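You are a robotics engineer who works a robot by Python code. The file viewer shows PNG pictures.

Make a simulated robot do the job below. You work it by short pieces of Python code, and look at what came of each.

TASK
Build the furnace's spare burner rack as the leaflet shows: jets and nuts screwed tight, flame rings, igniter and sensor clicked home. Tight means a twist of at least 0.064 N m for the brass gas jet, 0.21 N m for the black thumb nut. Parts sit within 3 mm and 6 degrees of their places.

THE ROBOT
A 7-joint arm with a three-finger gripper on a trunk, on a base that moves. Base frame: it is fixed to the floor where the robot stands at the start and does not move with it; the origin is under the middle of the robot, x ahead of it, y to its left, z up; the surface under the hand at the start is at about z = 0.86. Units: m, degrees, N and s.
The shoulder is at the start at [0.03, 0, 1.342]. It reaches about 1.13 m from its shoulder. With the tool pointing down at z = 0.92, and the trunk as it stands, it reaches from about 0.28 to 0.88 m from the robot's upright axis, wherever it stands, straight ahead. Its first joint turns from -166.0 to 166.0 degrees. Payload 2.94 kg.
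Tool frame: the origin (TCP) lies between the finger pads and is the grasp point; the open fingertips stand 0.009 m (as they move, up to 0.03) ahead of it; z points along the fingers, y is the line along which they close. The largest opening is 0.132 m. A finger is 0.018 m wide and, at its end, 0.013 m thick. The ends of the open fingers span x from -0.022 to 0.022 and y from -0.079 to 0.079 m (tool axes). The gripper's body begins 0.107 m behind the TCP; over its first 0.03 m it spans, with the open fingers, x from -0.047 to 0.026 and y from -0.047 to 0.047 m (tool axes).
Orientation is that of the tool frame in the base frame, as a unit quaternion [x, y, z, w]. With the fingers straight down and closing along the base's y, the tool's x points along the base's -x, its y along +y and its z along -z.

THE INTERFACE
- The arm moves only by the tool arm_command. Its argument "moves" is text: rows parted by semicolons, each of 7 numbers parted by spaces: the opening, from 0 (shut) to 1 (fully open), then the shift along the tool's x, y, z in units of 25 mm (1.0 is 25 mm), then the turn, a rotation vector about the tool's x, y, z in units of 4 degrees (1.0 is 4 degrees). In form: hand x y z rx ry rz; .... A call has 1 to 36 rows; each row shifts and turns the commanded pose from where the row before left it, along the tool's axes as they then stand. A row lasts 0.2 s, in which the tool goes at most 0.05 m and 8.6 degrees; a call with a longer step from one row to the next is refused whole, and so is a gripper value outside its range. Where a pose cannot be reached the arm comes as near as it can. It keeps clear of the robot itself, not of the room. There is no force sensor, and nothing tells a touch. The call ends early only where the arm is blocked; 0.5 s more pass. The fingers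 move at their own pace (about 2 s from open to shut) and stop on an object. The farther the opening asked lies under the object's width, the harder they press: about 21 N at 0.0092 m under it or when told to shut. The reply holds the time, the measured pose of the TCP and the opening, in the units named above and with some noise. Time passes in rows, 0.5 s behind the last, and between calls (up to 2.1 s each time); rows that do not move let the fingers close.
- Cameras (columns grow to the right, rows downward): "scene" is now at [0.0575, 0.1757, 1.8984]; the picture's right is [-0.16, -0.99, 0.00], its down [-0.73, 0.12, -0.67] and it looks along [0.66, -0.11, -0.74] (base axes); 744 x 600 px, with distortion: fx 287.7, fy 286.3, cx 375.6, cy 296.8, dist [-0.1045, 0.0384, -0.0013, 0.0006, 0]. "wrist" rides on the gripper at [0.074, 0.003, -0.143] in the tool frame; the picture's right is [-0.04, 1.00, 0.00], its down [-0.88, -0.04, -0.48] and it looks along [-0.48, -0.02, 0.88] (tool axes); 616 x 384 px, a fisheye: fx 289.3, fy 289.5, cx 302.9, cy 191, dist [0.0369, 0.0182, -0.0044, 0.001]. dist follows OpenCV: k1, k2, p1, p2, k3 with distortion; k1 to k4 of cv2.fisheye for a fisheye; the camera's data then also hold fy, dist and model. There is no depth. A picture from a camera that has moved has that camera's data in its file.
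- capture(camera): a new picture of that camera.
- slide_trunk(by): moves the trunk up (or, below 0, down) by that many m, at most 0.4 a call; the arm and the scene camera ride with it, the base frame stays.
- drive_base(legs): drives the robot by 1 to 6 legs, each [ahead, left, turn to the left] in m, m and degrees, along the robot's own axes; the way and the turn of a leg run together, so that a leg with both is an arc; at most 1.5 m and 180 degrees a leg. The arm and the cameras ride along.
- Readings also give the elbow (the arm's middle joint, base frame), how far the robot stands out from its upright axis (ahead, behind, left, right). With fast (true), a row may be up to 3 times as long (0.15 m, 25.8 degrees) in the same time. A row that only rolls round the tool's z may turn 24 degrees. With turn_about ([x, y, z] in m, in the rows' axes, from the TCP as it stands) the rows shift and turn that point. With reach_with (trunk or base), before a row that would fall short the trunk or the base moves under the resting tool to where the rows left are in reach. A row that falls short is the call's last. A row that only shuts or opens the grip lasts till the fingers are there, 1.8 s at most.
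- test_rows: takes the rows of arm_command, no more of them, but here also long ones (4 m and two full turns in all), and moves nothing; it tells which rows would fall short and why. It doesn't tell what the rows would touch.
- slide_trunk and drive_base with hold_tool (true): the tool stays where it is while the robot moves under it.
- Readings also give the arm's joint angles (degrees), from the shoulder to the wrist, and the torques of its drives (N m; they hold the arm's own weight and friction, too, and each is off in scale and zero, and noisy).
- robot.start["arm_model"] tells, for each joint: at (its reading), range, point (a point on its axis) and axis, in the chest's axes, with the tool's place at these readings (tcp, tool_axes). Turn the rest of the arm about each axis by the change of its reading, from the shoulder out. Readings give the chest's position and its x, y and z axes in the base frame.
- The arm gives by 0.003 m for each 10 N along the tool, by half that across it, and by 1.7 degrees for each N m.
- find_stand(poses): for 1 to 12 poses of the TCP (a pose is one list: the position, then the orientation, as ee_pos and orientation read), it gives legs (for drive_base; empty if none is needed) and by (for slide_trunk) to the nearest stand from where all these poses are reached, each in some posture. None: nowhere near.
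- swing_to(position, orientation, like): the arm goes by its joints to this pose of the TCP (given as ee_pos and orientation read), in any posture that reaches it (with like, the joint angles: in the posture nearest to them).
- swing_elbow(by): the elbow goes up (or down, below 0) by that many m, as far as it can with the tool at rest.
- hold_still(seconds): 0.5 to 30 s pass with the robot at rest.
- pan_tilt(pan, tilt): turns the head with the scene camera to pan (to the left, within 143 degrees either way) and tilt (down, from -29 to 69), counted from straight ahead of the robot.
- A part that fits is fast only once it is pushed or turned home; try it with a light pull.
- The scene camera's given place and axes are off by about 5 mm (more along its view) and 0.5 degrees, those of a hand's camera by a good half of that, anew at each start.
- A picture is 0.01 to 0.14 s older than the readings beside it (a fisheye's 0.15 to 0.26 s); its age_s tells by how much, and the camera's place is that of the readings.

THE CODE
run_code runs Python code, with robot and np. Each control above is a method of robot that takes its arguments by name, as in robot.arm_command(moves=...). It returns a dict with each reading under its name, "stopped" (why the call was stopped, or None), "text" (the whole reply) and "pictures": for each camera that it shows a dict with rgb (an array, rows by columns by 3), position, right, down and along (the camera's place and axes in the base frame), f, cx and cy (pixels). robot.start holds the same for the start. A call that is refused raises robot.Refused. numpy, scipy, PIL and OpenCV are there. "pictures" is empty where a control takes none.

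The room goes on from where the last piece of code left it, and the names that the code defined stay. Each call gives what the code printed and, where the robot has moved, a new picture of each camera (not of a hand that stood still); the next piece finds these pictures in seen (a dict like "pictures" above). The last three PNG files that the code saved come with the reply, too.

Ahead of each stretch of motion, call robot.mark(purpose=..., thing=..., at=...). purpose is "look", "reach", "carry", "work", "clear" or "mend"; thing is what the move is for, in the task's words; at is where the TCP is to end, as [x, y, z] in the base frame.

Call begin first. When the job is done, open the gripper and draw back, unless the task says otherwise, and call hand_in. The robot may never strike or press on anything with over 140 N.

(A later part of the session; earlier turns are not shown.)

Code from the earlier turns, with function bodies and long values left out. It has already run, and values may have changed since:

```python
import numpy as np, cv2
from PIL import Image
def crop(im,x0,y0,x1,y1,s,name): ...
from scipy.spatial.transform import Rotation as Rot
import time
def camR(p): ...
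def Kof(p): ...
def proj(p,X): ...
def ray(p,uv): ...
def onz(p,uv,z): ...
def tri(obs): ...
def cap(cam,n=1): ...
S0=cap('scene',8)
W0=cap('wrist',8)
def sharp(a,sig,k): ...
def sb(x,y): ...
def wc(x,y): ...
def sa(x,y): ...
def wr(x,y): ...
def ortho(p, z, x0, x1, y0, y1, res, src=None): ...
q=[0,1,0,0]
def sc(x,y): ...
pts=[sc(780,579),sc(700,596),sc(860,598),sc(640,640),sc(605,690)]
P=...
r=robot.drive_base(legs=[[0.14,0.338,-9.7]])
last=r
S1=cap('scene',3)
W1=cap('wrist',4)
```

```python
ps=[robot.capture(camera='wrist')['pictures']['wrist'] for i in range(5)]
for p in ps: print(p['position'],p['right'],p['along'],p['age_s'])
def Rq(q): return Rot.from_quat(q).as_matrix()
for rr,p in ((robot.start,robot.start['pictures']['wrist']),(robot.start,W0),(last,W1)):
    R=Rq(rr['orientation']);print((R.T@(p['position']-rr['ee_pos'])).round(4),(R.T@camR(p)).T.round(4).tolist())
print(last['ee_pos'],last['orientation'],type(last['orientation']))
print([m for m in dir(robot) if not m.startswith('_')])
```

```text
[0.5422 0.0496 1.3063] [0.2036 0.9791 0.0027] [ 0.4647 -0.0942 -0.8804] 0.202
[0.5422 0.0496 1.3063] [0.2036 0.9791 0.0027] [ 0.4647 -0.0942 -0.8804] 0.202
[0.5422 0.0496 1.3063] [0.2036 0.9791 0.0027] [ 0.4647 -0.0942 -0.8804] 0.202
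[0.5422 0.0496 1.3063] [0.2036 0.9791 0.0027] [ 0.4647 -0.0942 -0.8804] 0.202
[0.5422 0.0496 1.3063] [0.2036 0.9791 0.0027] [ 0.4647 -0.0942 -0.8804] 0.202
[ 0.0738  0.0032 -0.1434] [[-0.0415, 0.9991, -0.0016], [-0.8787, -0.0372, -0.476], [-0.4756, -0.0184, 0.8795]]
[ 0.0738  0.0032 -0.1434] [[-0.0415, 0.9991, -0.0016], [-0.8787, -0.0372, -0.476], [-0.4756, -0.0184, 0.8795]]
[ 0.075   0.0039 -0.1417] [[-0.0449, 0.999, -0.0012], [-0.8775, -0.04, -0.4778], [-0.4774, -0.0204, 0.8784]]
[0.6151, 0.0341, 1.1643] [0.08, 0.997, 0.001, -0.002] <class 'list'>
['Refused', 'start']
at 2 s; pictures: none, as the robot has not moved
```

```python
WMAX=0.132
def Ryaw(psi,tilt=None):
    # tool straight down; psi = turn about base z (deg), 0: tool x = -X
    R=Rot.from_euler('z',psi,degrees=True).as_matrix()@np.diag([-1.,1,-1])
    return R
def yawof(R): return np.degrees(np.arctan2(-R[0,1],R[1,1]))
MT=np.array([0.0738,0.0032,-0.1434]); MR=Rq(robot.start['orientation']).T@camR(W0)
def toolfromcam(p):
    R=camR(p)@MR.T; return p['position']-R@MT,R
class St: pass
C=St(); C.p,C.R=toolfromcam(W1); C.g=1.0
LOG=[]
def poses_to_rows(poses):
    p,R=C.p.copy(),C.R.copy();rows=[]
    for (pn,Rn,g) in poses:
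        d=R.T@(pn-p)/0.025; w=Rot.from_matrix(R.T@Rn).as_rotvec(degrees=True)/4
        rows.append(f"{g:.4f} {d[0]:.5f} {d[1]:.5f} {d[2]:.5f} {w[0]:.5f} {w[1]:.5f} {w[2]:.5f}")
        p,R=pn,Rn
    return rows
def send(poses,verbose=True,test=False):
    global last
    if test:
        return robot.test_rows(moves='; '.join(poses_to_rows(poses[:36])))['text']
    for i in range(0,len(poses),36):
        ch=poses[i:i+36]
        r=robot.arm_command(moves='; '.join(poses_to_rows(ch)))
        C.p,C.R,C.g=ch[-1][0].copy(),ch[-1][1].copy(),ch[-1][2]
        last=r
        LOG.append((C.p.copy(),C.R.copy(),C.g,{k:v for k,v in r.items() if k!='pictures'}))
        if r['stopped']: print('STOPPED',r['stopped'],r['text']);raise RuntimeError('stopped')
    if verbose: rep()
    return r
def rep():
    r=last;R=Rq(r['orientation'])
    print('t',r['time'],'cmd',C.p.round(4),'yaw %.1f'%yawof(C.R),'| err mm',((np.array(r['ee_pos'])-C.p)*1e3).round(1),'deg',Rot.from_matrix(R@C.R.T).as_rotvec(degrees=True).round(2),'w',r['width'],'\n   q',r['joint angles'],'tau',r['joint torques'],'trunk',r['trunk travel left (down, up)'][1])
def plan(wps,v=0.045,w=8.0,acc=0.02,blend=0.03,vend=None):
    """wps: list of (pos,yaw or R or None,width m or None); smooth rows, rounded corners"""
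    P=[C.p.copy()];Rs=[C.R.copy()];G=[C.g]
    for wp in wps:
        P.append(np.array(wp[0],float))
        o=wp[1] if len(wp)>1 else None
        Rs.append(Rs[-1] if o is None else (Ryaw(o) if np.isscalar(o) else o))
        G.append(G[-1] if len(wp)<3 or wp[2] is None else wp[2]/WMAX)
    n=len(P)-1
    rv=[Rot.from_matrix(Rs[i].T@Rs[i+1]).as_rotvec() for i in range(n)]
    L=[max(np.linalg.norm(P[i+1]-P[i]),np.degrees(np.linalg.norm(rv[i]))/w*v,1e-6) for i in range(n)]
    cum=np.r_[0,np.cumsum(L)]
    def lin(s):
        i=min(np.searchsorted(cum,s,'right')-1,n-1);u=(s-cum[i])/L[i]
        return P[i]+u*(P[i+1]-P[i]),Rs[i]@Rot.from_rotvec(rv[i]*u).as_matrix(),G[i+1]
    def at(s):
        p,R,g=lin(s)
        for k in range(1,n):
            b=min(blend,L[k-1]*.5,L[k]*.5)
            if abs(s-cum[k])<b:
                u=(s-cum[k]+b)/(2*b);a=lin(cum[k]-b)[0];c=lin(cum[k]+b)[0]
                p=(1-u)**2*a+2*u*(1-u)*P[k]+u*u*c
        return p,R,g
    T=cum[-1];vm=min(v,np.sqrt(acc*T));ta=vm/acc;tt=T/vm+ta;N=max(1,int(np.ceil(tt-1e-6)))
    out=[]
    for k in range(1,N+1):
        t=k/N*tt
        s=.5*acc*t*t if t<ta else (T-.5*acc*(tt-t)**2 if t>tt-ta else .5*acc*ta*ta+vm*(t-ta))
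        out.append(at(min(s,T)))
    out[-1]=(P[-1],Rs[-1],G[-1])
    return out
def go(*wps,**k): return send(plan(list(wps),**k))
PICS=[W0,W1]
def look(n=3,name='w.png',s=2.2):
    p=cap('wrist',n);p['cmd']=(C.p.copy(),C.R.copy(),C.g);p['w']=last['width'];p['read']={k:v for k,v in last.items() if k!='pictures'};PICS.append(p)
    tp,tR=toolfromcam(p)
    print('pic',len(PICS)-1,'cam-tool minus cmd mm',((tp-C.p)*1e3).round(1),Rot.from_matrix(tR@C.R.T).as_rotvec(degrees=True).round(2))
    if name: crop(sharp(p['f32'],1.2,1)[::-1,::-1].copy(),0,0,616,384,s,name)
    return p
robot.mark(purpose='reach',thing='brass gas jet',at=[0.662,0.42,0.92])
go(([0.645,0.27,1.075],-9.2,0.08))
W2=look(4)
```

```text
t 5.2 cmd [0.645 0.27  1.075] yaw -9.2 | err mm [1.4 2.  0.8] deg [-0.12 -0.11  0.02] w 0.08 
   q [-2.6, 6.6, 39.1, 106.0, -0.2, 27.9, 2.9] tau [0.55, -26.41, -16.22, -3.34, 0.09, 0.29, 0.22] trunk 0.134
pic 2 cam-tool minus cmd mm [ 0.9  1.3 -0.4] [-0.37 -0.16  0.01]
at 5 s; pictures: scene, wrist, w.png
```

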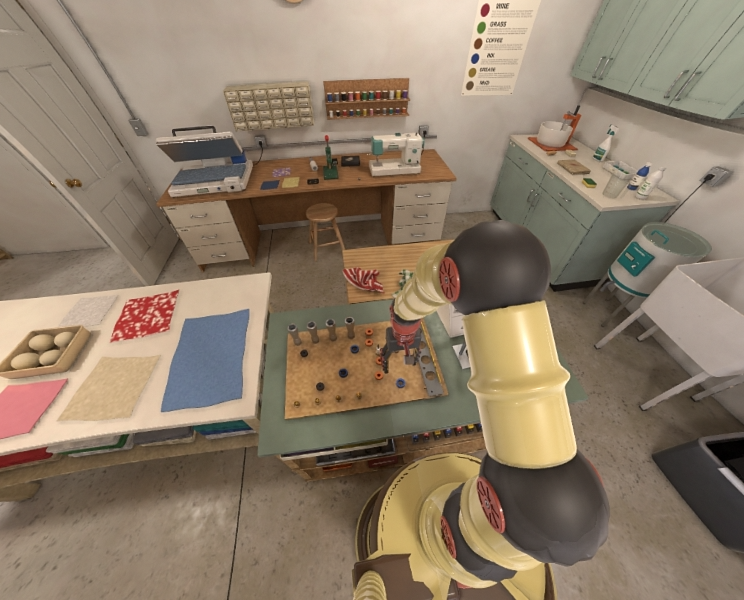

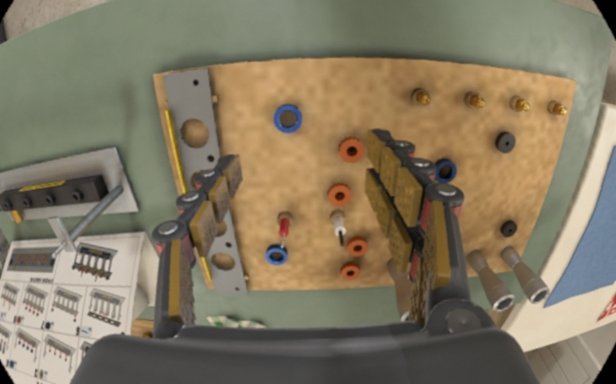

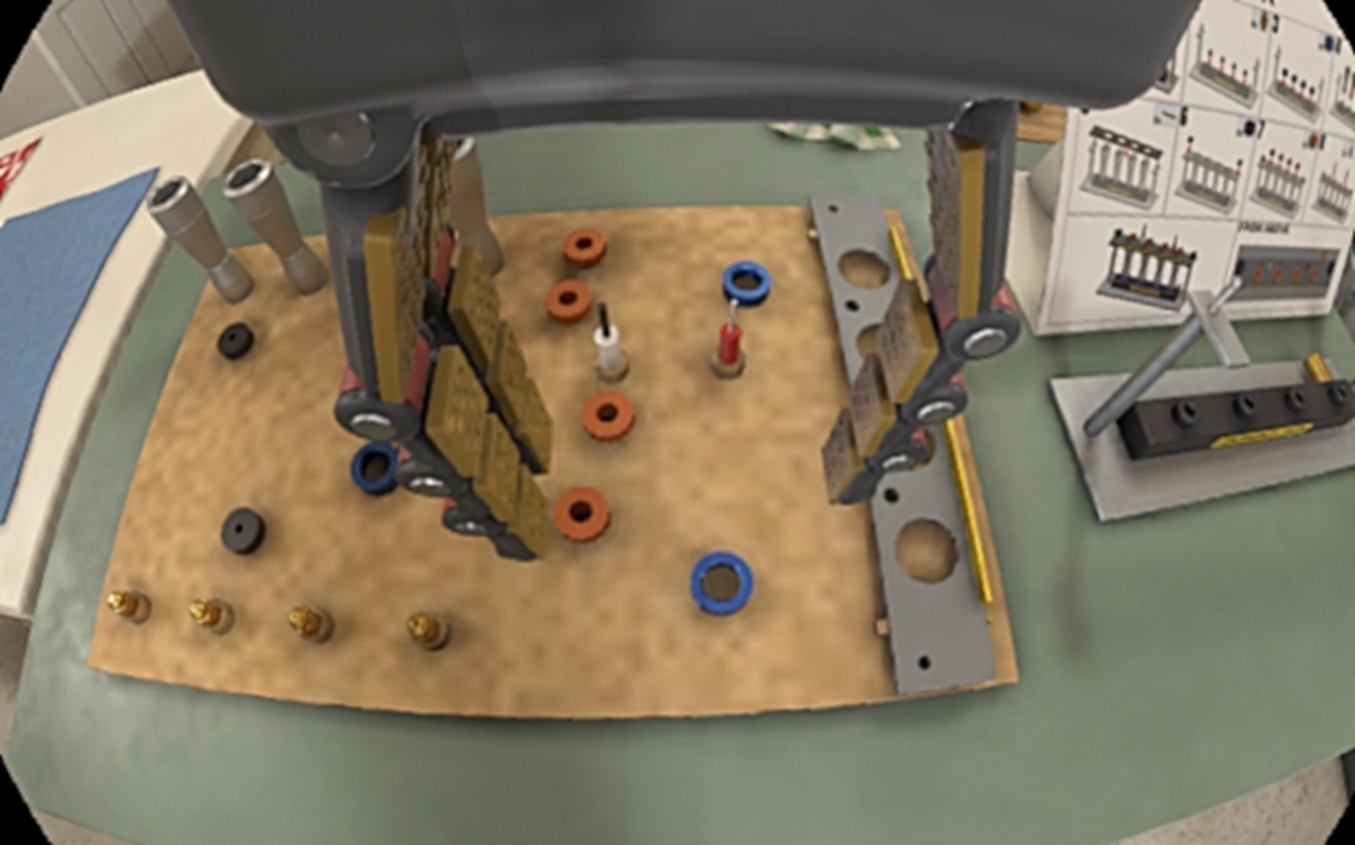

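```python
def zoom(p,u,v,h=30,s=10,flip=True,sh=1.0,marks=(),hv=None):
    # zoom about pixel (u,v); ticks give raw pixel coordinates
    hv=hv or h
    src=p['f32'] if 'f32' in p else p['rgb'].astype(np.float32)
    if sh: src=src+sh*(src-cv2.GaussianBlur(src,(0,0),1.2))
    n=int(2*h*s);m=int(2*hv*s);sg=-1 if flip else 1
    U,V=np.meshgrid(u+sg*(np.arange(n)-n/2)/s,v+sg*(np.arange(m)-m/2)/s)
    a=np.clip(cv2.remap(src,U.astype(np.float32),V.astype(np.float32),cv2.INTER_CUBIC),0,255).astype(np.uint8).copy()
    st=10 if h<=60 else 20
    for k in range(int(np.ceil((u-h)/st))*st,int(u+h)+1,st):
        x=int(round(n/2+sg*(k-u)*s));cv2.line(a,(x,0),(x,8),(255,255,0),1);cv2.putText(a,str(k),(x-14,20),0,.4,(255,255,0),1)
    for k in range(int(np.ceil((v-hv)/st))*st,int(v+hv)+1,st):
        y=int(round(m/2+sg*(k-v)*s));cv2.line(a,(0,y),(8,y),(255,255,0),1);cv2.putText(a,str(k),(10,y+4),0,.4,(255,255,0),1)
    for mk in marks:
        pts=np.atleast_2d(mk[0]);col=mk[1]
        xy=np.stack([n/2+sg*(pts[:,0]-u)*s,m/2+sg*(pts[:,1]-v)*s],1)
        if len(xy)==1: cv2.drawMarker(a,tuple(int(round(t)) for t in xy[0]),col,cv2.MARKER_CROSS,9,1)
        else:
            for t in xy: cv2.circle(a,(int(round(t[0]*16)),int(round(t[1]*16))),12,col,-1,cv2.LINE_AA,4)
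    return a
def tile(ims,cols,name):
    h=max(i.shape[0] for i in ims);w=max(i.shape[1] for i in ims);rows=(len(ims)+cols-1)//cols
    T=np.zeros((rows*h,cols*w,3),np.uint8)
    for k,i in enumerate(ims): T[k//cols*h:k//cols*h+i.shape[0],k%cols*w:k%cols*w+i.shape[1]]=i
    Image.fromarray(T).save(name)
tile([zoom(W2,421,97,20,10),zoom(W2,474,100,20,10),zoom(W2,288,118,20,10),zoom(W2,351,150,20,10),zoom(W2,339,228,20,10),zoom(W2,284,228,20,10),zoom(W2,505,142,20,10),zoom(W2,277,255,20,10),zoom(W2,505,290,20,10)],3,'a.png')
def darkc(p,u,v,r=5,ch=None):
    g=p['f32'].mean(2) if ch is None else ch
    for it in range(4):
        y,x=np.mgrid[int(round(v))-r:int(round(v))+r+1,int(round(u))-r:int(round(u))+r+1];a=g[y,x];m=(x-u)**2+(y-v)**2<=r*r
        w=np.clip((a[m].min()+np.median(a[m]))/2+0.2*(np.median(a[m])-a[m].min())-a,0,None)*m
        u,v=(w*x).sum()/w.sum(),(w*y).sum()/w.sum()
    return np.array([u,v])
F={'ph_near':{0:wc(550,166),1:(380,61),2:(195,82)},'ph_far':{0:wc(237,841),1:(367,249),2:(237,289)},'ph_s':{1:(380,126),2:(210,158)},'ph_i':{1:(374,205),2:(228,245)},
'or1':{0:wc(765,436),1:(482,126),2:(351,151)},'b1':{0:wr(275,706),1:(229,159),2:(77,198)},'b2':{0:wr(478,715),1:(188,164),2:(49,201)},'b3':{0:wr(691,725),1:(151,169),2:(25,204)},'b4':{0:wr(905,737),1:(118,174)}}
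for k in F:
    for i in F[k]: F[k][i]=darkc(PICS[i],*F[k][i],r=4)
    X,e=tri([(PICS[i],uv) for i,uv in F[k].items()]);print(k,X.round(4),e)
```

```text
ph_near [0.5827 0.1551 0.8854] [array([-0.4 ,  0.05]), array([0.76, 0.76]), array([-0.6 , -1.11])]
ph_far [0.9122 0.1004 0.8863] [array([-0.33, -0.06]), array([0.86, 0.45]), array([-0.55, -0.49])]
ph_s [0.6802 0.1426 0.8829] [array([0.13, 0.73]), array([-0.19, -0.87])]
ph_i [0.8184 0.1198 0.8835] [array([0.19, 0.63]), array([-0.19, -0.73])]
or1 [0.7035 0.3187 0.891 ] [array([-0.12, -0.27]), array([ 0.36, -0.15]), array([-0.22,  0.63])]
b1 [ 0.6788 -0.0924  0.9062] [array([-0.19, -0.57]), array([0.86, 1.41]), array([-0.7 , -0.79])]
b2 [ 0.6716 -0.1616  0.9061] [array([-0.2 , -0.35]), array([0.83, 1.34]), array([-0.67, -0.95])]
b3 [ 0.6667 -0.2322  0.9007] [array([-0.6 , -1.08]), array([1.9 , 1.39]), array([-1.33, -0.33])]
b4 [ 0.6563 -0.2999  0.9065] [array([ 0.41, -1.1 ]), array([-0.26,  1.08])]
at 5 s; pictures: a.png
```

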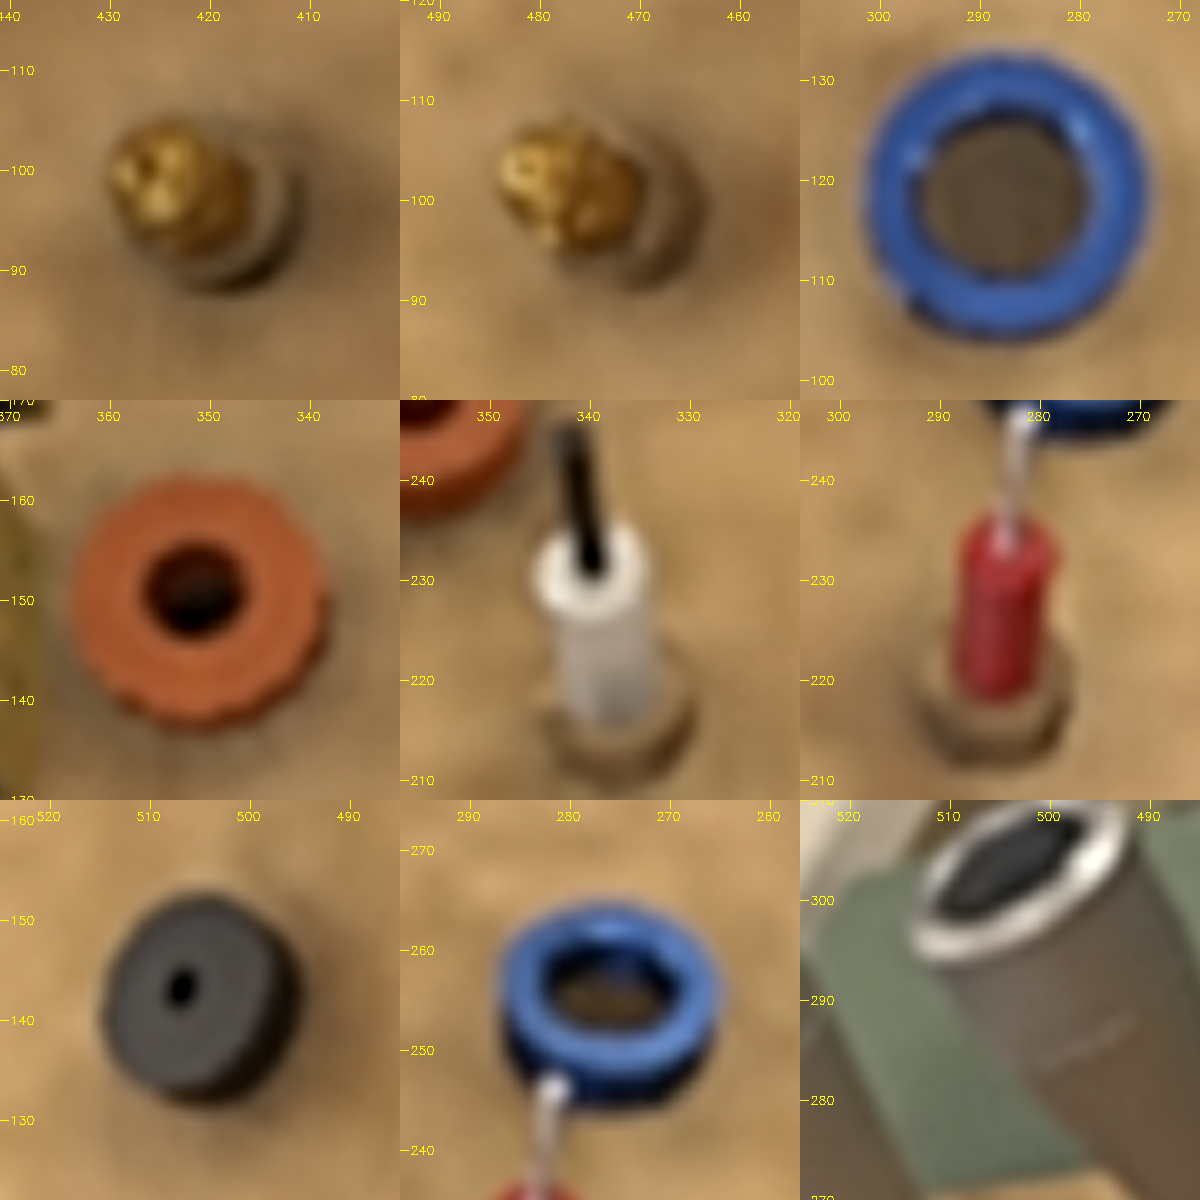

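```python
TP=dict(W2);TP['position']=MT;TP['right'],TP['down'],TP['along']=MR.T
def onplane(p,uv,axis,val):
    r=ray(p,uv);t=(val-p['position'][axis])/r[:,axis];return p['position']+r*t[:,None]
tile([zoom(W1,526,92,20,10),zoom(W1,440,165,40,5),zoom(W1,175,190,40,5),zoom(W2,395,155,40,5),zoom(W2,215,180,40,5),zoom(W2,421,97,20,10)],3,'a.png')
print(tri([(W1,(530.5,91.5)),(W2,(426.3,100.3))]))
```

```text
(array([0.65371278, 0.41450448, 0.89751187]), [array([0.1 , 1.11]), array([-0.21, -1.6 ])])
at 5 s; pictures: a.png
```

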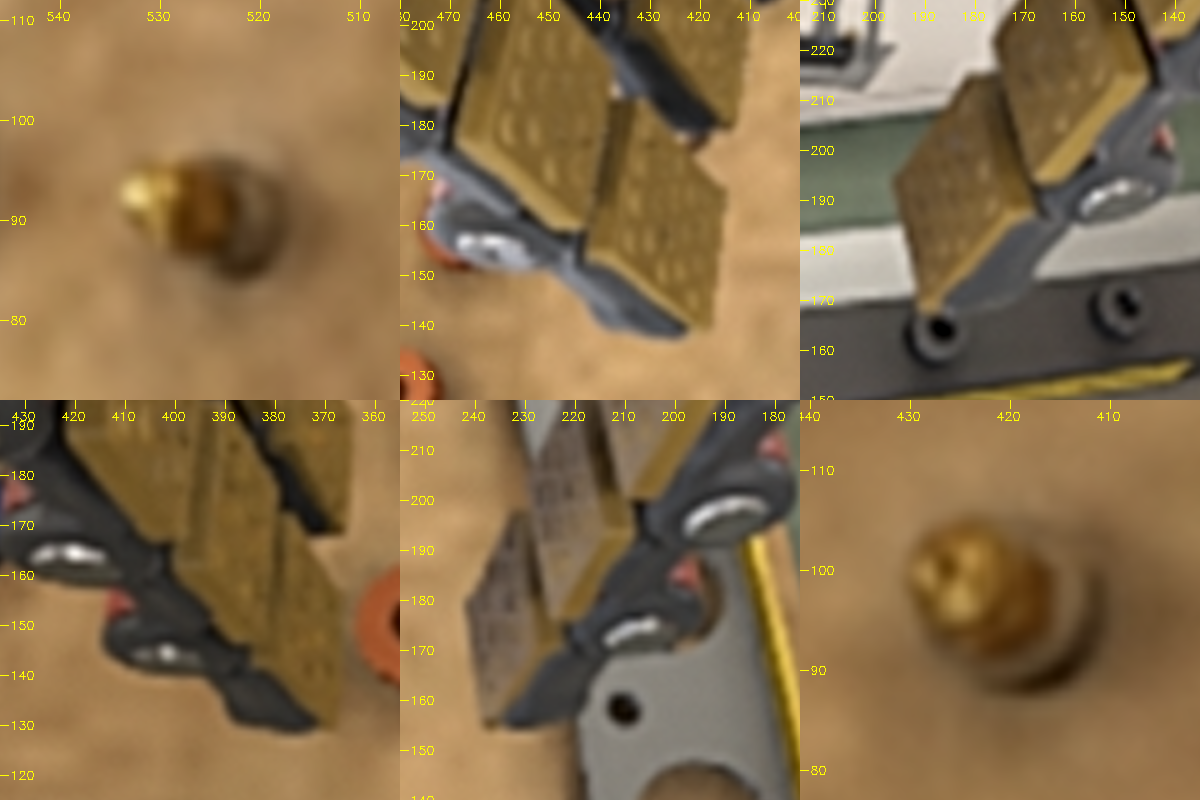

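```python
for w,d,s_ in ((0.1317,[(418,139.5),(415,166),(413.5,179)],[(191.5,167.5),(196,193)]),(0.08,[(367.5,129.5),(366.5,155),(365.3,168.5)],[(238.3,155),(242,180)])):
    print(w);print((onplane(TP,d,1,w/2)*1e3).round(1));print((onplane(TP,s_,1,-w/2)*1e3).round(1))
    print('by x');
    for uv,x in zip(d+s_,[.022,.004,-.004,.009,-.009]): print((onplane(TP,uv,0,x)*1e3).round(1))
```

```text
0.1317
[[23.7 65.9  4.7]
 [ 7.7 65.9  4.3]
 [-0.5 65.9  3.8]]
[[ 10.4 -65.9   8.5]
 [ -6.  -65.9   6.7]]
by x
[[22.  68.   9.8]]
[[ 4.  69.3 12.5]]
[[-4.  68.8 10.7]]
[[  9.  -67.4  11.9]]
[[ -9.  -68.5  12.4]]
0.08
[[24.6 40.  21.5]
 [ 8.4 40.  21. ]
 [-1.3 40.  22.4]]
[[ 10.2 -40.   25. ]
 [ -7.5 -40.   25.2]]
by x
[[22.  42.  30.4]]
[[ 4.  42.5 32.1]]
[[-4.  41.3 28.3]]
[[  9.  -40.8  28.3]]
[[ -9.  -40.8  28.4]]
at 5 s; pictures: none, as the robot has not moved
```

```python
go(([0.653,0.40,1.0],None,0.036),([0.654,0.4135,0.962],None,0.036))
W3=look(4)
u=proj(W3,[0.654,0.4145,0.89])[0];print(u)
tile([zoom(W3,u[0],u[1]+10,55,10)],1,'a.png')
```

```text
t 7.0 cmd [0.654  0.4135 0.962 ] yaw -9.2 | err mm [0.8 0.7 2.7] deg [-0.23  0.02  0.25] w 0.0364 
   q [-20.5, 19.4, 44.2, 98.0, -0.4, 18.1, 20.7] tau [0.54, -31.7, -15.7, -1.37, 0.11, 0.22, 0.17] trunk 0.134
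pic 3 cam-tool minus cmd mm [2.5 1.5 1.2] [-0.21 -0.    0.07]
[301.36199036 139.64539162]
at 7 s; pictures: scene, wrist, w.png, a.png
```

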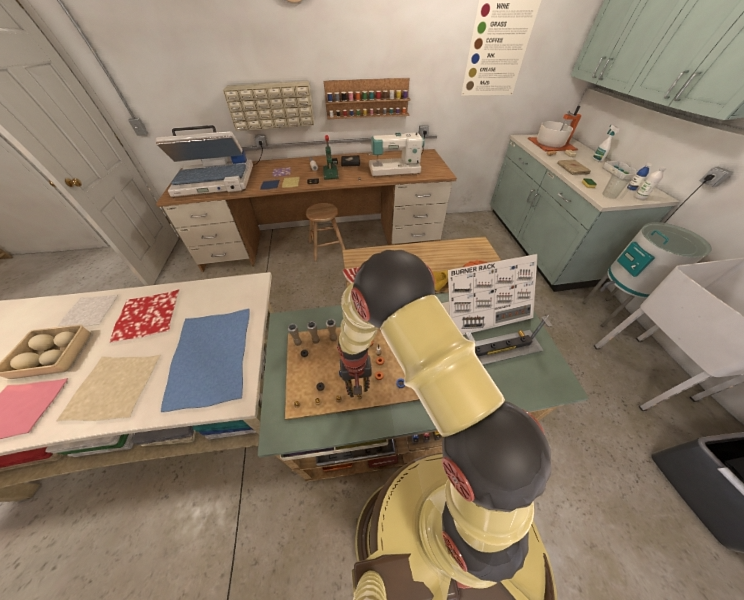

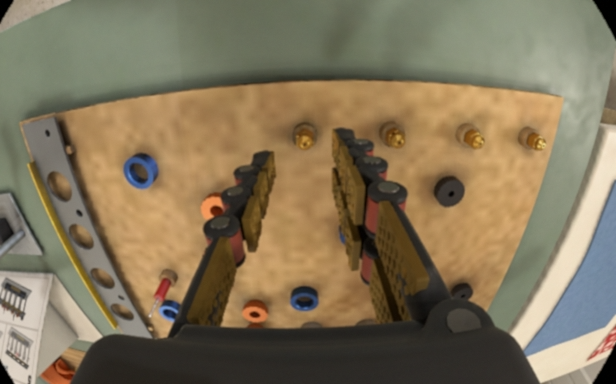

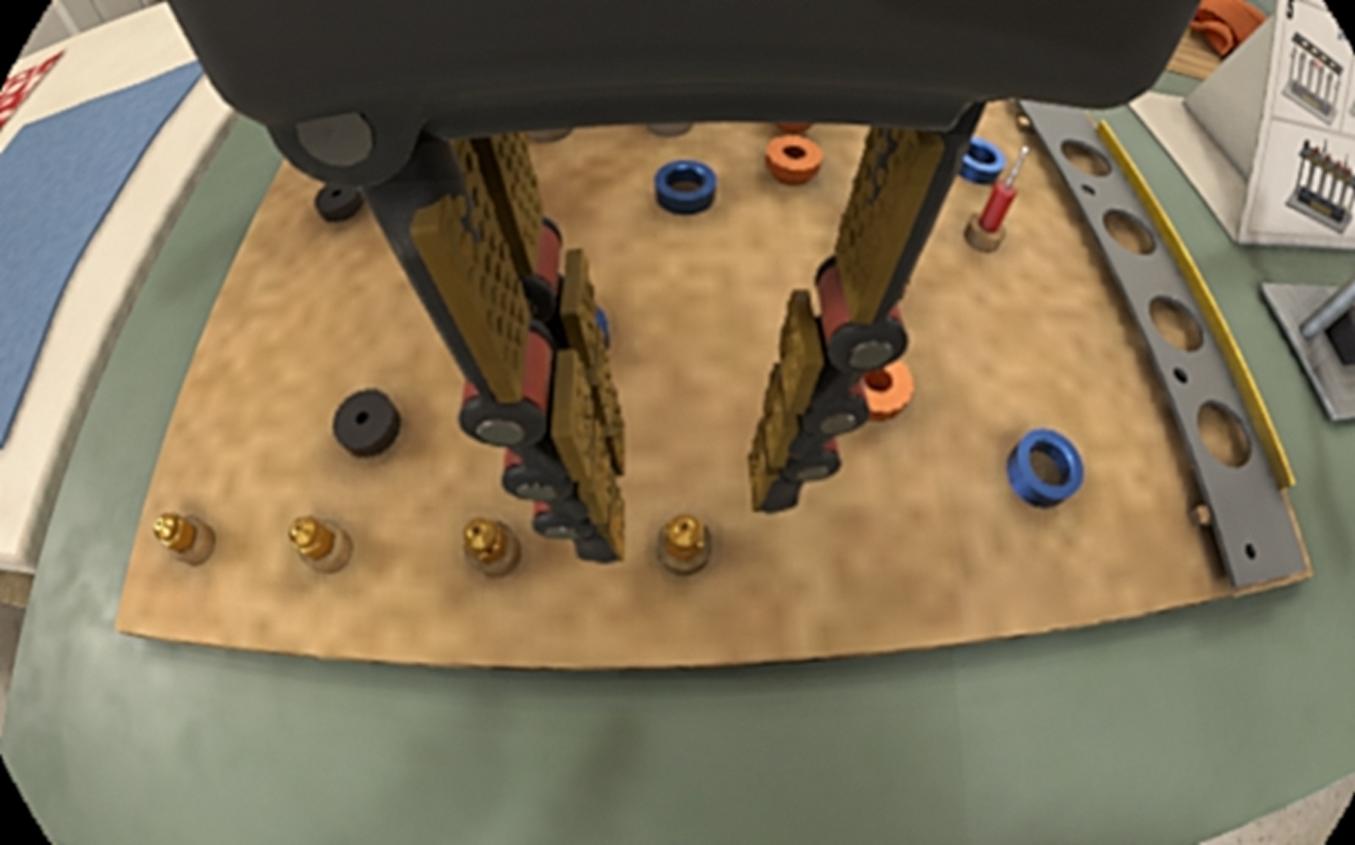

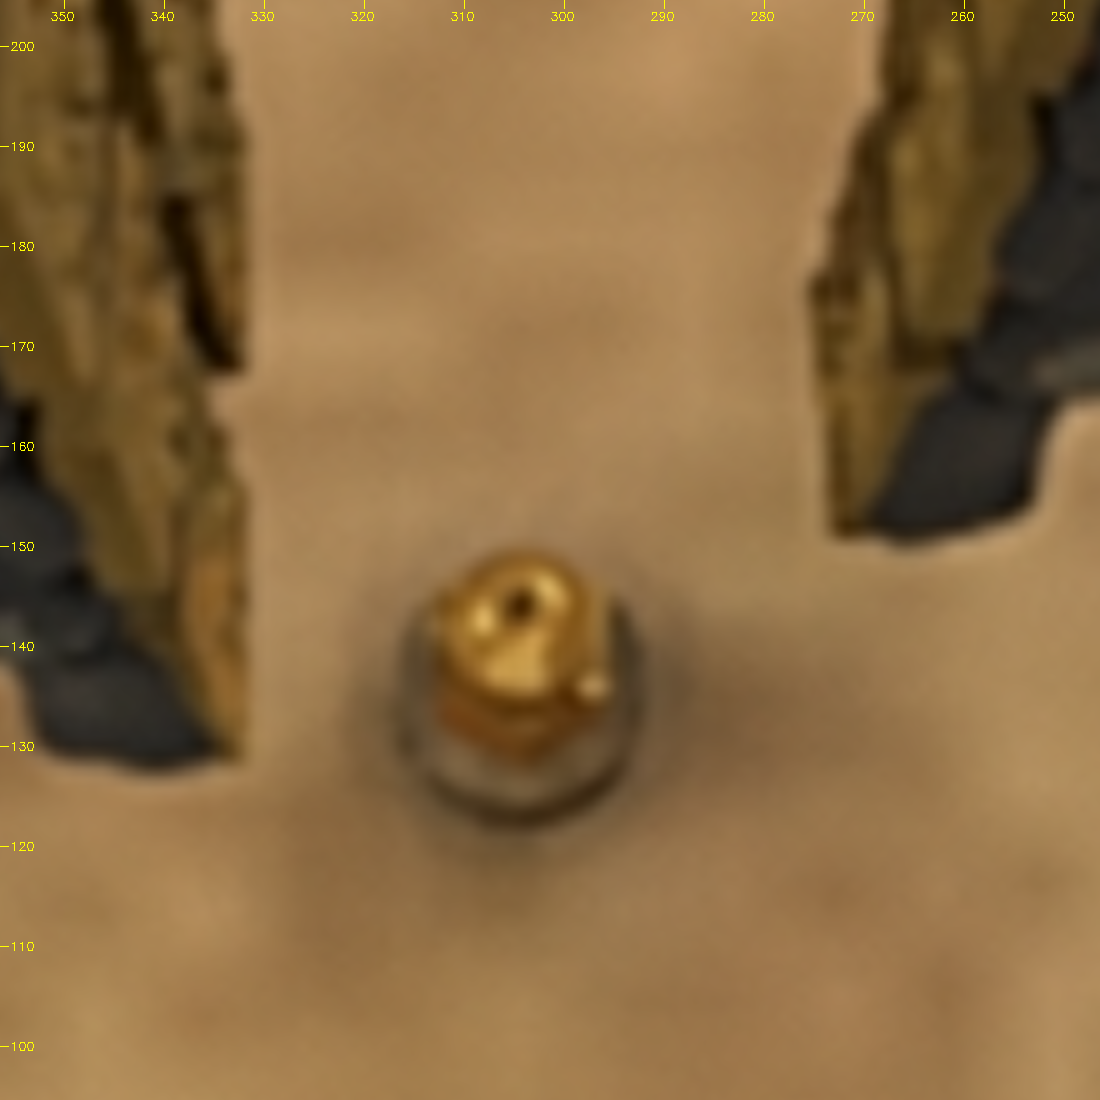

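```python
src=r'''
import numpy as np, cv2
from scipy.ndimage import map_coordinates
from scipy.optimize import least_squares
from scipy.sparse import lil_matrix
def gray(p):
    if 'g' not in p:
        g=np.log(p['f32'].mean(2)+12); p['g']=cv2.GaussianBlur(g.astype(np.float32),(0,0),0.6)
    return p['g']
def setpose(p,pos,R):
    if 'raw' not in p: p['raw']=(p['position'].copy(),camR(p))
    p['position']=np.array(pos);p['right'],p['down'],p['along']=R.T
def handmask(p):
    if 'mask' in p: return p['mask']
    m=np.ones((384,616),np.uint8)
    cv2.fillPoly(m,[np.array([(55,384),(90,330),(160,328),(420,315),(440,295),(480,295),(515,330),(550,384)])],0)
    w=p.get('w',0.1317);h=w/2
    th=np.arcsin(np.clip((h-0.0245)/0.05,-1,1));zt=0.03-0.05*(1-np.cos(th))
    for sg,xa in ((1,.026),(-1,.013)):
        for box in ([(h-.002,zt+.004),(h+.017,zt+.004),(h+.02,zt-.085),(h-.002,zt-.085)],[(h-.002,zt-.07),(h+.022,zt-.07),(.05,-.115),(.02,-.115)]):
            P=np.array([(x,sg*y,z) for x in(-xa,xa) for y,z in box]);uv=proj(TP,P)
            cv2.fillConvexPoly(m,cv2.convexHull(uv.round().astype(np.int32)),0)
    y,x=np.mgrid[:384,:616];m[(x-303)**2+(y-191)**2>318**2]=0;m[:3]=0;m[-3:]=0;m[:,:3]=0;m[:,-3:]=0
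    p['mask']=m;return m
def samp(g,uv): return map_coordinates(g,[uv[:,1],uv[:,0]],order=1,mode='nearest')
def patchgrid(f,X):
    n=f['n'];a=np.cross(n,[0,1,0.]);a/=np.linalg.norm(a);b=np.cross(n,a)
    t=np.linspace(-1,1,21)*f['h'];A,B=np.meshgrid(t,t);k=(A**2+B**2<=f['h']**2*1.05).ravel()
    return X+A.ravel()[k,None]*a+B.ravel()[k,None]*b
def okuv(p,uv):
    if uv.min()<2 or uv[:,0].max()>612 or uv[:,1].max()>380: return False
    return handmask(p)[uv[:,1].round().astype(int),uv[:,0].round().astype(int)].all()
def match(f,p,rad=5,thr=0.9):
    pr=PICS[f['ref']];r=ray(pr,f['uv'])[0]
    X=pr['position']+r*((f['X']-pr['position'])@f['n'])/(r@f['n'])
    v=p['position']-X
    if v@f['n']/np.linalg.norm(v)<0.35: return None
    G=patchgrid(f,X);uv=proj(p,G)
    if not okuv(p,uv) or np.ptp(uv,axis=0).min()<9: return None
    A=np.c_[np.ones(len(G)),G-X];Q=np.linalg.svd(A,full_matrices=False)[0][:,:3]
    def nz(a): a=a-(a@Q)@Q.T;return a/(np.linalg.norm(a,axis=-1,keepdims=True)+1e-9)
    T=nz(samp(gray(pr),proj(pr,G)));g=gray(p)
    def sc(S): return nz(samp(g,(uv[None]+S[:,None]).reshape(-1,2)).reshape(len(S),-1))@T
    S=np.mgrid[-rad:rad+1,-rad:rad+1].reshape(2,-1).T.astype(float);c=sc(S);s=S[c.argmax()]
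    if np.abs(s).max()>=rad: return None
    D=np.mgrid[-1:2,-1:2].reshape(2,-1).T.astype(float)
    B=np.c_[np.ones(9),D,D[:,0]**2/2,D[:,0]*D[:,1],D[:,1]**2/2]
    for e in(.7,.4):
        c=sc(s+D*e);k=np.linalg.lstsq(B,c,rcond=None)[0];H=np.array([[k[3],k[4]],[k[4],k[5]]])
        ev=np.linalg.eigvalsh(H)
        if ev.max()>=0 or ev.min()/ev.max()>8: return None
        s=s-e*np.clip(np.linalg.solve(H,k[1:3]),-1,1)
    c=sc(s[None])[0]
    return proj(p,X)[0]+s if c>thr else None
'''
exec(src)
W0['w']=W1['w']=0.1317
for p in PICS: setpose(p,p['position'],camR(p))
tile([(p['rgb']*(0.4+0.6*handmask(p)[...,None])).astype(np.uint8) for p in PICS],2,'a.png')
tile([zoom(W0,400,245,25,8),zoom(W1,287,200,25,8),zoom(W2,145,234,25,8),zoom(W3,45,275,25,8),zoom(W0,295,288,25,8),zoom(W1,172,255,25,8),zoom(W2,58,270,25,8),zoom(W1,283,250,25,8),zoom(W0,407,290,25,8)],3,'b.png')
```

```text
at 7 s; pictures: a.png, b.png
```

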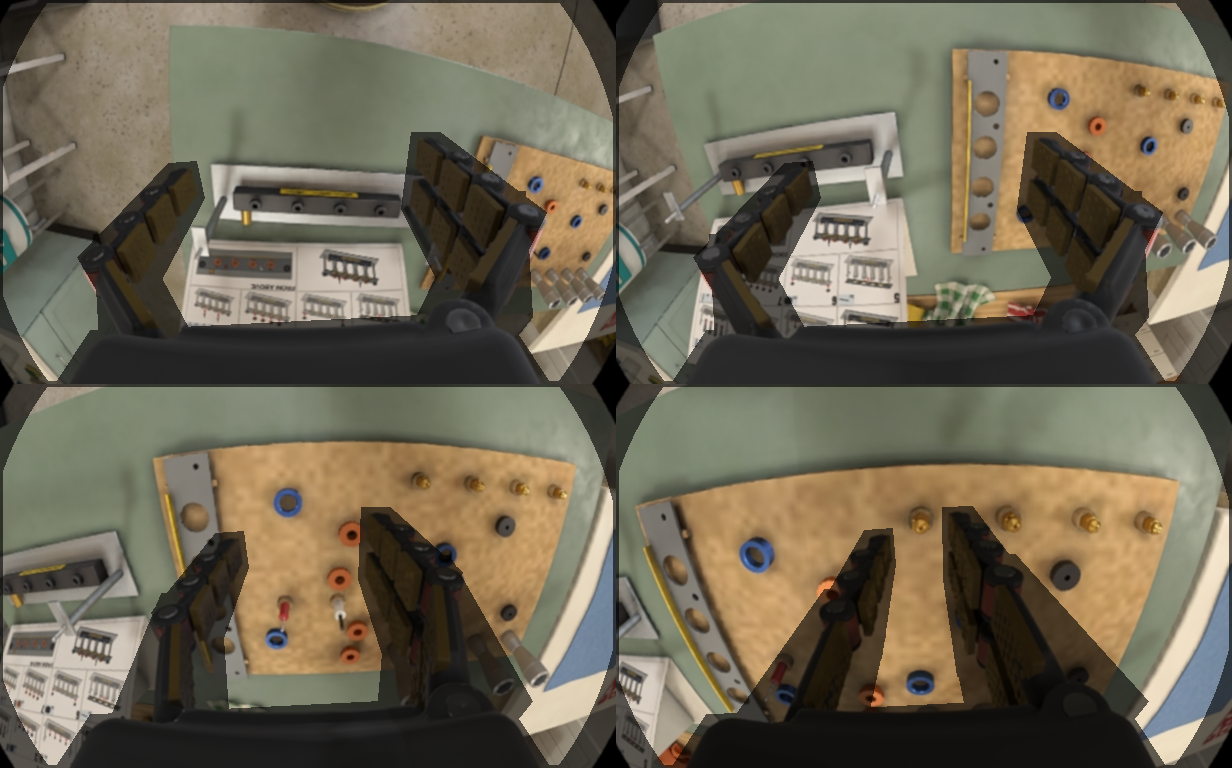

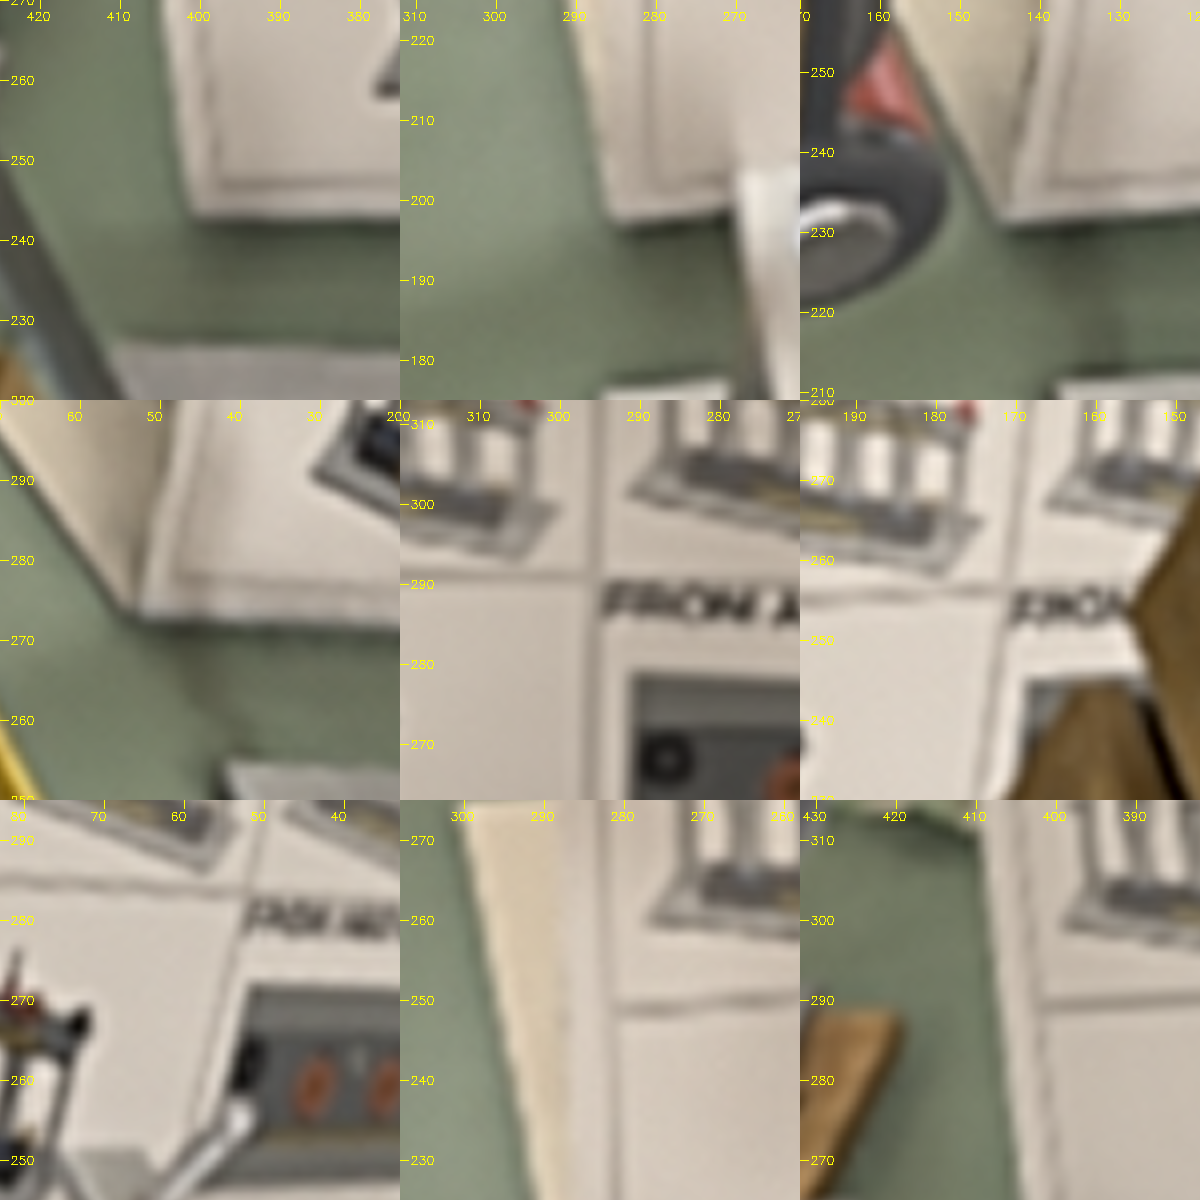

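```python
A_,e=tri([(W0,(398,247)),(W1,(280,201.5)),(W2,(141,235.5)),(W3,(48.5,278))]);print(A_,e)
B_,e=tri([(W0,(295.7,291)),(W1,(171,256.3)),(W2,(52,283.5))]);print(B_,e)
C_,e=tri([(W0,(402.2,289)),(W1,(281.3,248.6))]);print(C_,e)
LN=np.cross(B_-C_,C_-A_);LN/=np.linalg.norm(LN);LN*=np.sign(LN[2]);print(LN)
Lu=np.cross([0,0,1.],LN);Lu/=np.linalg.norm(Lu);Lv=np.cross(LN,Lu);print(Lu,Lv)
FE=[]
UP=np.array([0,0,1.])
def addf(X,n,h,grp,refs):
    f=dict(X=np.array(X,float),n=n,h=h,grp=grp,obs={});best=None
    for i in refs:
        p=PICS[i];uv=proj(p,patchgrid(f,f['X']))
        if okuv(p,uv):
            s=np.ptp(uv,axis=0).prod()
            if best is None or s>best[0]: best=(s,i)
    if best is None: return
    f['ref']=best[1];f['uv']=proj(PICS[best[1]],f['X'])[0];f['obs'][best[1]]=f['uv'];FE.append(f);return f
# board texture: avoid parts by colour
bo=np.array([0.556,0.092,0.87]);bu=np.array([0.986,-0.166,0]);bv=np.array([0.166,0.986,0])
def isboard(p,G):
    uv=proj(p,G).round().astype(int);c=p['f32'][uv[:,1],uv[:,0]];h=c/c.sum(1)[:,None]
    return (np.abs(h-np.median(h,0)).max()<0.03) and c.mean(1).min()>0.72*c.mean(1).max() and h[:,0].mean()>0.39
for a in np.arange(0.02,0.36,0.022):
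    for b in np.arange(0.11,0.6,0.022):
        f=addf(bo+a*bu+b*bv,UP,0.016,'board',[2,3])
        if f is not None and not isboard(PICS[f['ref']],patchgrid(f,f['X'])): FE.pop()
for a in np.arange(0.0,0.38,0.022):
    for b in np.arange(0.015,0.28,0.022):
        f=addf(A_+a*Lu+b*Lv,LN,0.016,'leaf',[0,1])
        if f is not None and samp(gray(PICS[f['ref']]),proj(PICS[f['ref']],patchgrid(f,f['X']))).std()<0.12: FE.pop()
def track(i,rad=5,thr=0.9):
    n={}
    for f in FE:
        if f['ref']==i or f.get('dead'): continue
        m=match(f,PICS[i],rad,thr)
        if m is not None: f['obs'][i]=m;n[f['grp']]=n.get(f['grp'],0)+1
        else: f['obs'].pop(i,None)
    return n
print(len(FE),sum(f['grp']=='board' for f in FE))
t=time.time()
for i in range(4): print(i,track(i,6,0.85))
print(time.time()-t)
ims=[]
for i in range(4):
    a=PICS[i]['rgb'].copy()
    for f in FE:
        if i in f['obs'] and f['ref']!=i:
            u=proj(PICS[i],f['X'])[0];o=f['obs'][i];cv2.line(a,tuple(u.round().astype(int).tolist()),tuple((u+3*(o-u)).round().astype(int).tolist()),(255,0,0),1)
    ims.append(a)
tile(ims,2,'a.png')
```

```text
[ 0.78861122 -0.03771837  0.86722456] [array([-1.39, -1.04]), array([2.2 , 0.81]), array([ 0.14, -0.86]), array([-1.27,  1.15])]
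[ 0.81497175 -0.241504    0.94769706] [array([-0.16, -0.73]), array([0.86, 1.61]), array([-0.67, -0.84])]
[ 0.82418969 -0.04307266  0.95148596] [array([ 0.05, -0.17]), array([-0.04,  0.2 ])]
[-0.91986551  0.03527239  0.39064474]
[-0.03831701 -0.99926563  0.        ] [ 0.39035786 -0.01496834  0.92054152]
202 116
0 {'board': 22, 'leaf': 19}
1 {'board': 74, 'leaf': 6}
2 {'board': 44, 'leaf': 44}
3 {'board': 1, 'leaf': 5}
3.5462896823883057
at 7 s; pictures: a.png
```

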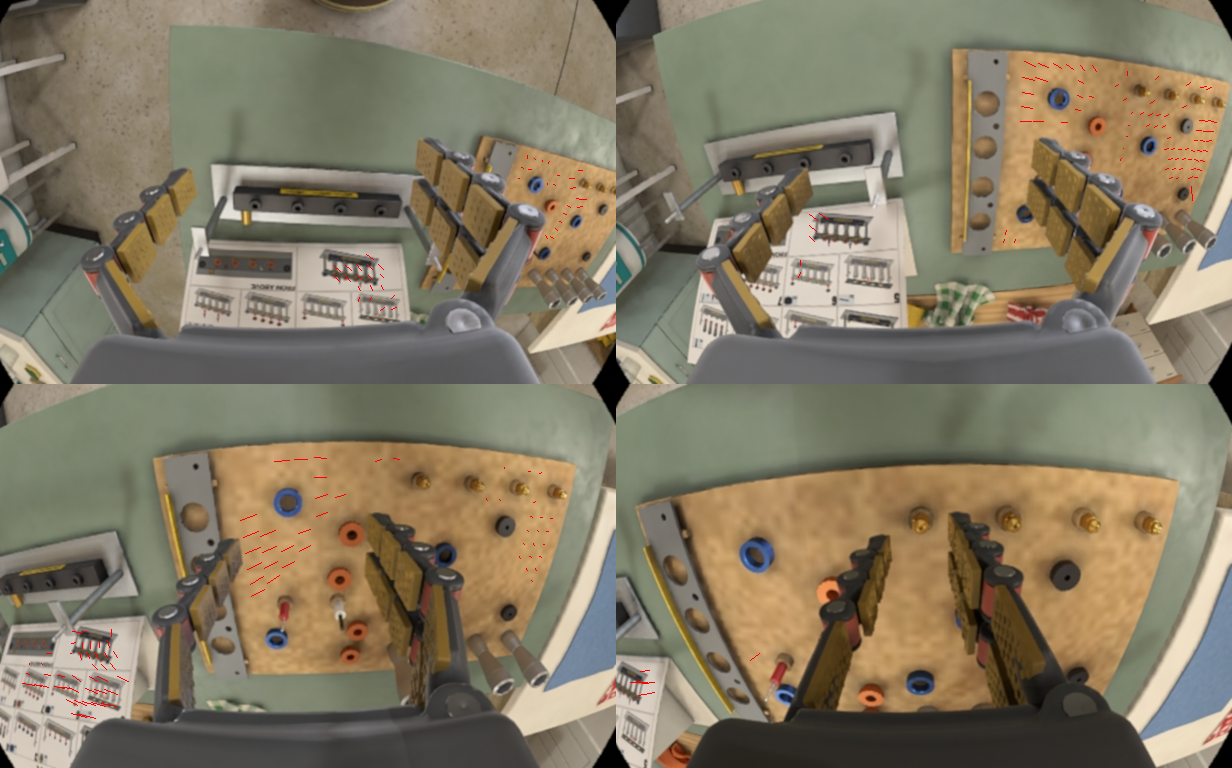

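```python
src2=r'''
G=St() if 'G' not in globals() or not hasattr(G,'zb') else G
if not hasattr(G,'zb'):
    G.zb=0.87;G.leaf=np.array([0,0,0.]);G.mount=np.zeros(6);G.intr=np.zeros(4);G.extra=[]
K0=dict(f=289.3,fy=289.5,cx=302.9,cy=191.0,dist=np.array([0.0369,0.0182,-0.0044,0.001]))
def intr(k): return dict(f=K0['f']*(1+k[0]),fy=K0['fy']*(1+k[0]),cx=K0['cx']+k[1]*100,cy=K0['cy']+k[2]*100,dist=K0['dist']+np.array([k[3],0,0,0]),model='fisheye')
def mountof(m): return MT+m[:3],Rot.from_rotvec(m[3:]).as_matrix()@MR
def rawtool(p):
    out=[];pos,Rc=p['raw'];R=Rc@MR.T;out.append((pos-R@MT,R))
    if 'read' in p: out.append((np.array(p['read']['ee_pos']),Rq(p['read']['orientation'])))
    return out
def leafplane(l):
    n=LN+l[0]*Lu+l[1]*Lv;n=n/np.linalg.norm(n);return n,n@(A_+l[2]*LN)
ID3=dict(position=np.zeros(3),right=np.array([1.,0,0]),down=np.array([0,1.,0]),along=np.array([0,0,1.]))
def tool_of(p):
    mt,mr=mountof(G.mount);R=camR(p)@mr.T;return p['position']-R@mt,R
def BA(idx,free_intr=False,sp=0.0008,sr=0.12,verbose=True,mprior=0.002):
    idx=list(idx);pos={i:k for k,i in enumerate(idx)}
    ob=[(f,i,uv) for f in FE for i,uv in f['obs'].items() if i!=f['ref'] and i in pos and f['ref'] in pos]
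    ri=np.array([pos[f['ref']] for f,i,uv in ob]);oi=np.array([pos[i] for f,i,uv in ob]);ruv=np.array([f['uv'] for f,i,uv in ob]);ouv=np.array([uv for f,i,uv in ob])
    isb=np.array([f['grp']=='board' for f,i,uv in ob])
    P0=np.array([PICS[i]['position'] for i in idx]);R0=np.array([camR(PICS[i]) for i in idx]);n=len(idx)
    pri=[(k,)+t for k,i in enumerate(idx) for t in rawtool(PICS[i])];pk=np.array([t[0] for t in pri]);pp=np.array([t[1] for t in pri]);pR=np.array([t[2] for t in pri])
    ex=[{i:uv for i,uv in e.items() if i in pos} for e in G.extra];ex=[e for e in ex if len(e)>1]
    ek=np.array([k for k,e in enumerate(ex) for i in e],int);ei=np.array([pos[i] for e in ex for i in e],int);euv=np.array([uv for e in ex for uv in e.values()]).reshape(-1,2)
    def un(x): 
        c=x[14:].reshape(n,6);return P0+c[:,:3],Rot.from_rotvec(c[:,3:]).as_matrix()@R0
    def res(x):
        P,R=un(x);K=dict(ID3,**intr(x[10:14]))
        r=np.einsum('nij,nj->ni',R[ri],ray(K,ruv));ln,ld=leafplane(x[1:4])
        N=np.where(isb[:,None],UP,ln);D=np.where(isb,x[0],ld)
        X=P[ri]+r*((D-(N*P[ri]).sum(1))/(N*r).sum(1))[:,None]
        e=(proj(K,np.einsum('nji,nj->ni',R[oi],X-P[oi]))-ouv)
        if len(ex):
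            r=np.einsum('nij,nj->ni',R[ei],ray(K,euv));M=np.eye(3)-r[:,:,None]*r[:,None,:]
            A=np.zeros((len(ex),3,3));b=np.zeros((len(ex),3));np.add.at(A,ek,M);np.add.at(b,ek,np.einsum('nij,nj->ni',M,P[ei]))
            X=np.linalg.solve(A,b[...,None])[...,0][ek];e=np.r_[e,proj(K,np.einsum('nji,nj->ni',R[ei],X-P[ei]))-euv]
        e=e/0.25;e=e/np.sqrt(1+(e**2).sum(1,keepdims=True)/4)**.9
        mt,mr=mountof(x[4:10]);Rt=R@mr.T;Pt=P-Rt@mt
        return np.r_[e.ravel(),((Pt[pk]-pp)/sp).ravel(),(Rot.from_matrix(Rt[pk]@pR.transpose(0,2,1)).as_rotvec(degrees=True)/sr).ravel(),(x[4:7]-getattr(G,'m0',np.zeros(3)))/mprior,x[7:10]/0.006,x[10:14]/(0.01 if free_intr else 1e-6)]
    x0=np.r_[G.zb,G.leaf,G.mount,G.intr if free_intr else np.zeros(4),np.zeros(6*n)]
    s=least_squares(res,x0,x_scale=1e-3,max_nfev=30,method='lm' if False else 'trf');x=s.x
    G.zb,G.leaf,G.mount,G.intr=x[0],x[1:4],x[4:10],x[10:14];P,R=un(x)
    for k,i in enumerate(idx): setpose(PICS[i],P[k],R[k]);PICS[i].update(intr(G.intr))
    TP.update(intr(G.intr));mt,mr=mountof(G.mount);TP['position']=mt;TP['right'],TP['down'],TP['along']=mr.T
    refreshX()
    if verbose:
        sd=np.sqrt(np.diag(np.linalg.inv(s.jac.T@s.jac)))
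        e=np.array([proj(PICS[i],f['X'])[0]-uv for f,i,uv in ob]);d=np.linalg.norm(e,axis=1)
        print('n',len(ob),'med px',np.median(d).round(3),'90%',np.percentile(d,90).round(3),'zb',round(G.zb,4),'+-',sd[0].round(4),'mount mm',(G.mount[:3]*1e3).round(2),(sd[4:7]*1e3).round(2),'deg',np.degrees(G.mount[3:]).round(2),np.degrees(sd[7:10]).round(2),'intr',G.intr.round(4))
def refreshX():
    ln,ld=leafplane(G.leaf)
    for f in FE:
        p=PICS[f['ref']];r=ray(p,f['uv'])[0]
        n,d=(UP,G.zb) if f['grp']=='board' else (ln,ld)
        f['n']=n;f['X']=p['position']+r*(d-n@p['position'])/(n@r)
def posetab(idx):
    for i in idx:
        p=PICS[i];tp,tR=tool_of(p);s=f'{i}: '
        for (a,b) in rawtool(p)+([p['cmd'][:2]] if 'cmd' in p else []): s+=str(((tp-a)*1e3).round(1))+str(Rot.from_matrix(tR@b.T).as_rotvec(degrees=True).round(2))+' | '
        print(s)
'''
exec(src2)
G.extra=[F[k] for k in ('ph_near','ph_far','ph_s','ph_i')]
BA(range(4))
for i in range(4): print(i,track(i,3,0.88))
BA(range(4));posetab(range(4))
BA(range(4),True);posetab(range(4))
```

```text
n 215 med px 0.152 90% 0.386 zb 0.8683 +- 0.0021 mount mm [1.58 0.94 0.02] [1.96 1.97 2.  ] deg [0.43 0.13 0.22] [0.07 0.08 0.1 ] intr [-0.  0.  0. -0.]
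0 {'board': 21, 'leaf': 17}
1 {'board': 72, 'leaf': 6}
2 {'board': 44, 'leaf': 42}
3 {'board': 1, 'leaf': 10}
n 213 med px 0.114 90% 0.304 zb 0.8684 +- 0.0021 mount mm [1.64 0.89 0.02] [1.96 1.97 2.  ] deg [0.39 0.12 0.23] [0.07 0.08 0.1 ] intr [-0.  0.  0. -0.]
0: [-1.1 -1.5 -0.2][ 0.13  0.03 -0.03] | 
1: [1.7 1.3 0. ][-0.1  -0.1   0.17] | 
2: [ 0.1  0.8 -1.2][ 0.2   0.02 -0.02] | [-0.4  0.1 -2.4][-0.05 -0.03 -0.04] | [ 1.   2.1 -1.6][-0.17 -0.14 -0.01] | 
3: [-1.  -0.8  2.7][-0.12  0.06  0.04] | [0.7 0.  1.2][-0.11  0.04 -0.15] | [1.5 0.7 3.9][-0.33  0.06  0.1 ] | 
n 213 med px 0.118 90% 0.304 zb 0.8658 +- 0.0024 mount mm [1.58 0.73 0.02] [1.96 1.97 2.  ] deg [ 0.21 -0.16  0.01] [0.14 0.17 0.14] intr [ 0.0102  0.0112  0.0021 -0.0063]
0: [-0.9 -1.4 -0.2][ 0.08  0.   -0.04] | 
1: [1.4 1.6 0.4][-0.11 -0.12  0.14] | 
2: [-0.1  0.7 -1. ][ 0.21  0.02 -0.02] | [-0.6  0.  -2.2][-0.03 -0.04 -0.04] | [ 0.8  2.  -1.4][-0.15 -0.14 -0.01] | 
3: [-0.7 -0.9  2.3][-0.1   0.07  0.07] | [ 0.9 -0.   0.8][-0.09  0.05 -0.11] | [1.7 0.7 3.5][-0.31  0.07  0.14] |
at 7 s; pictures: none, as the robot has not moved
```

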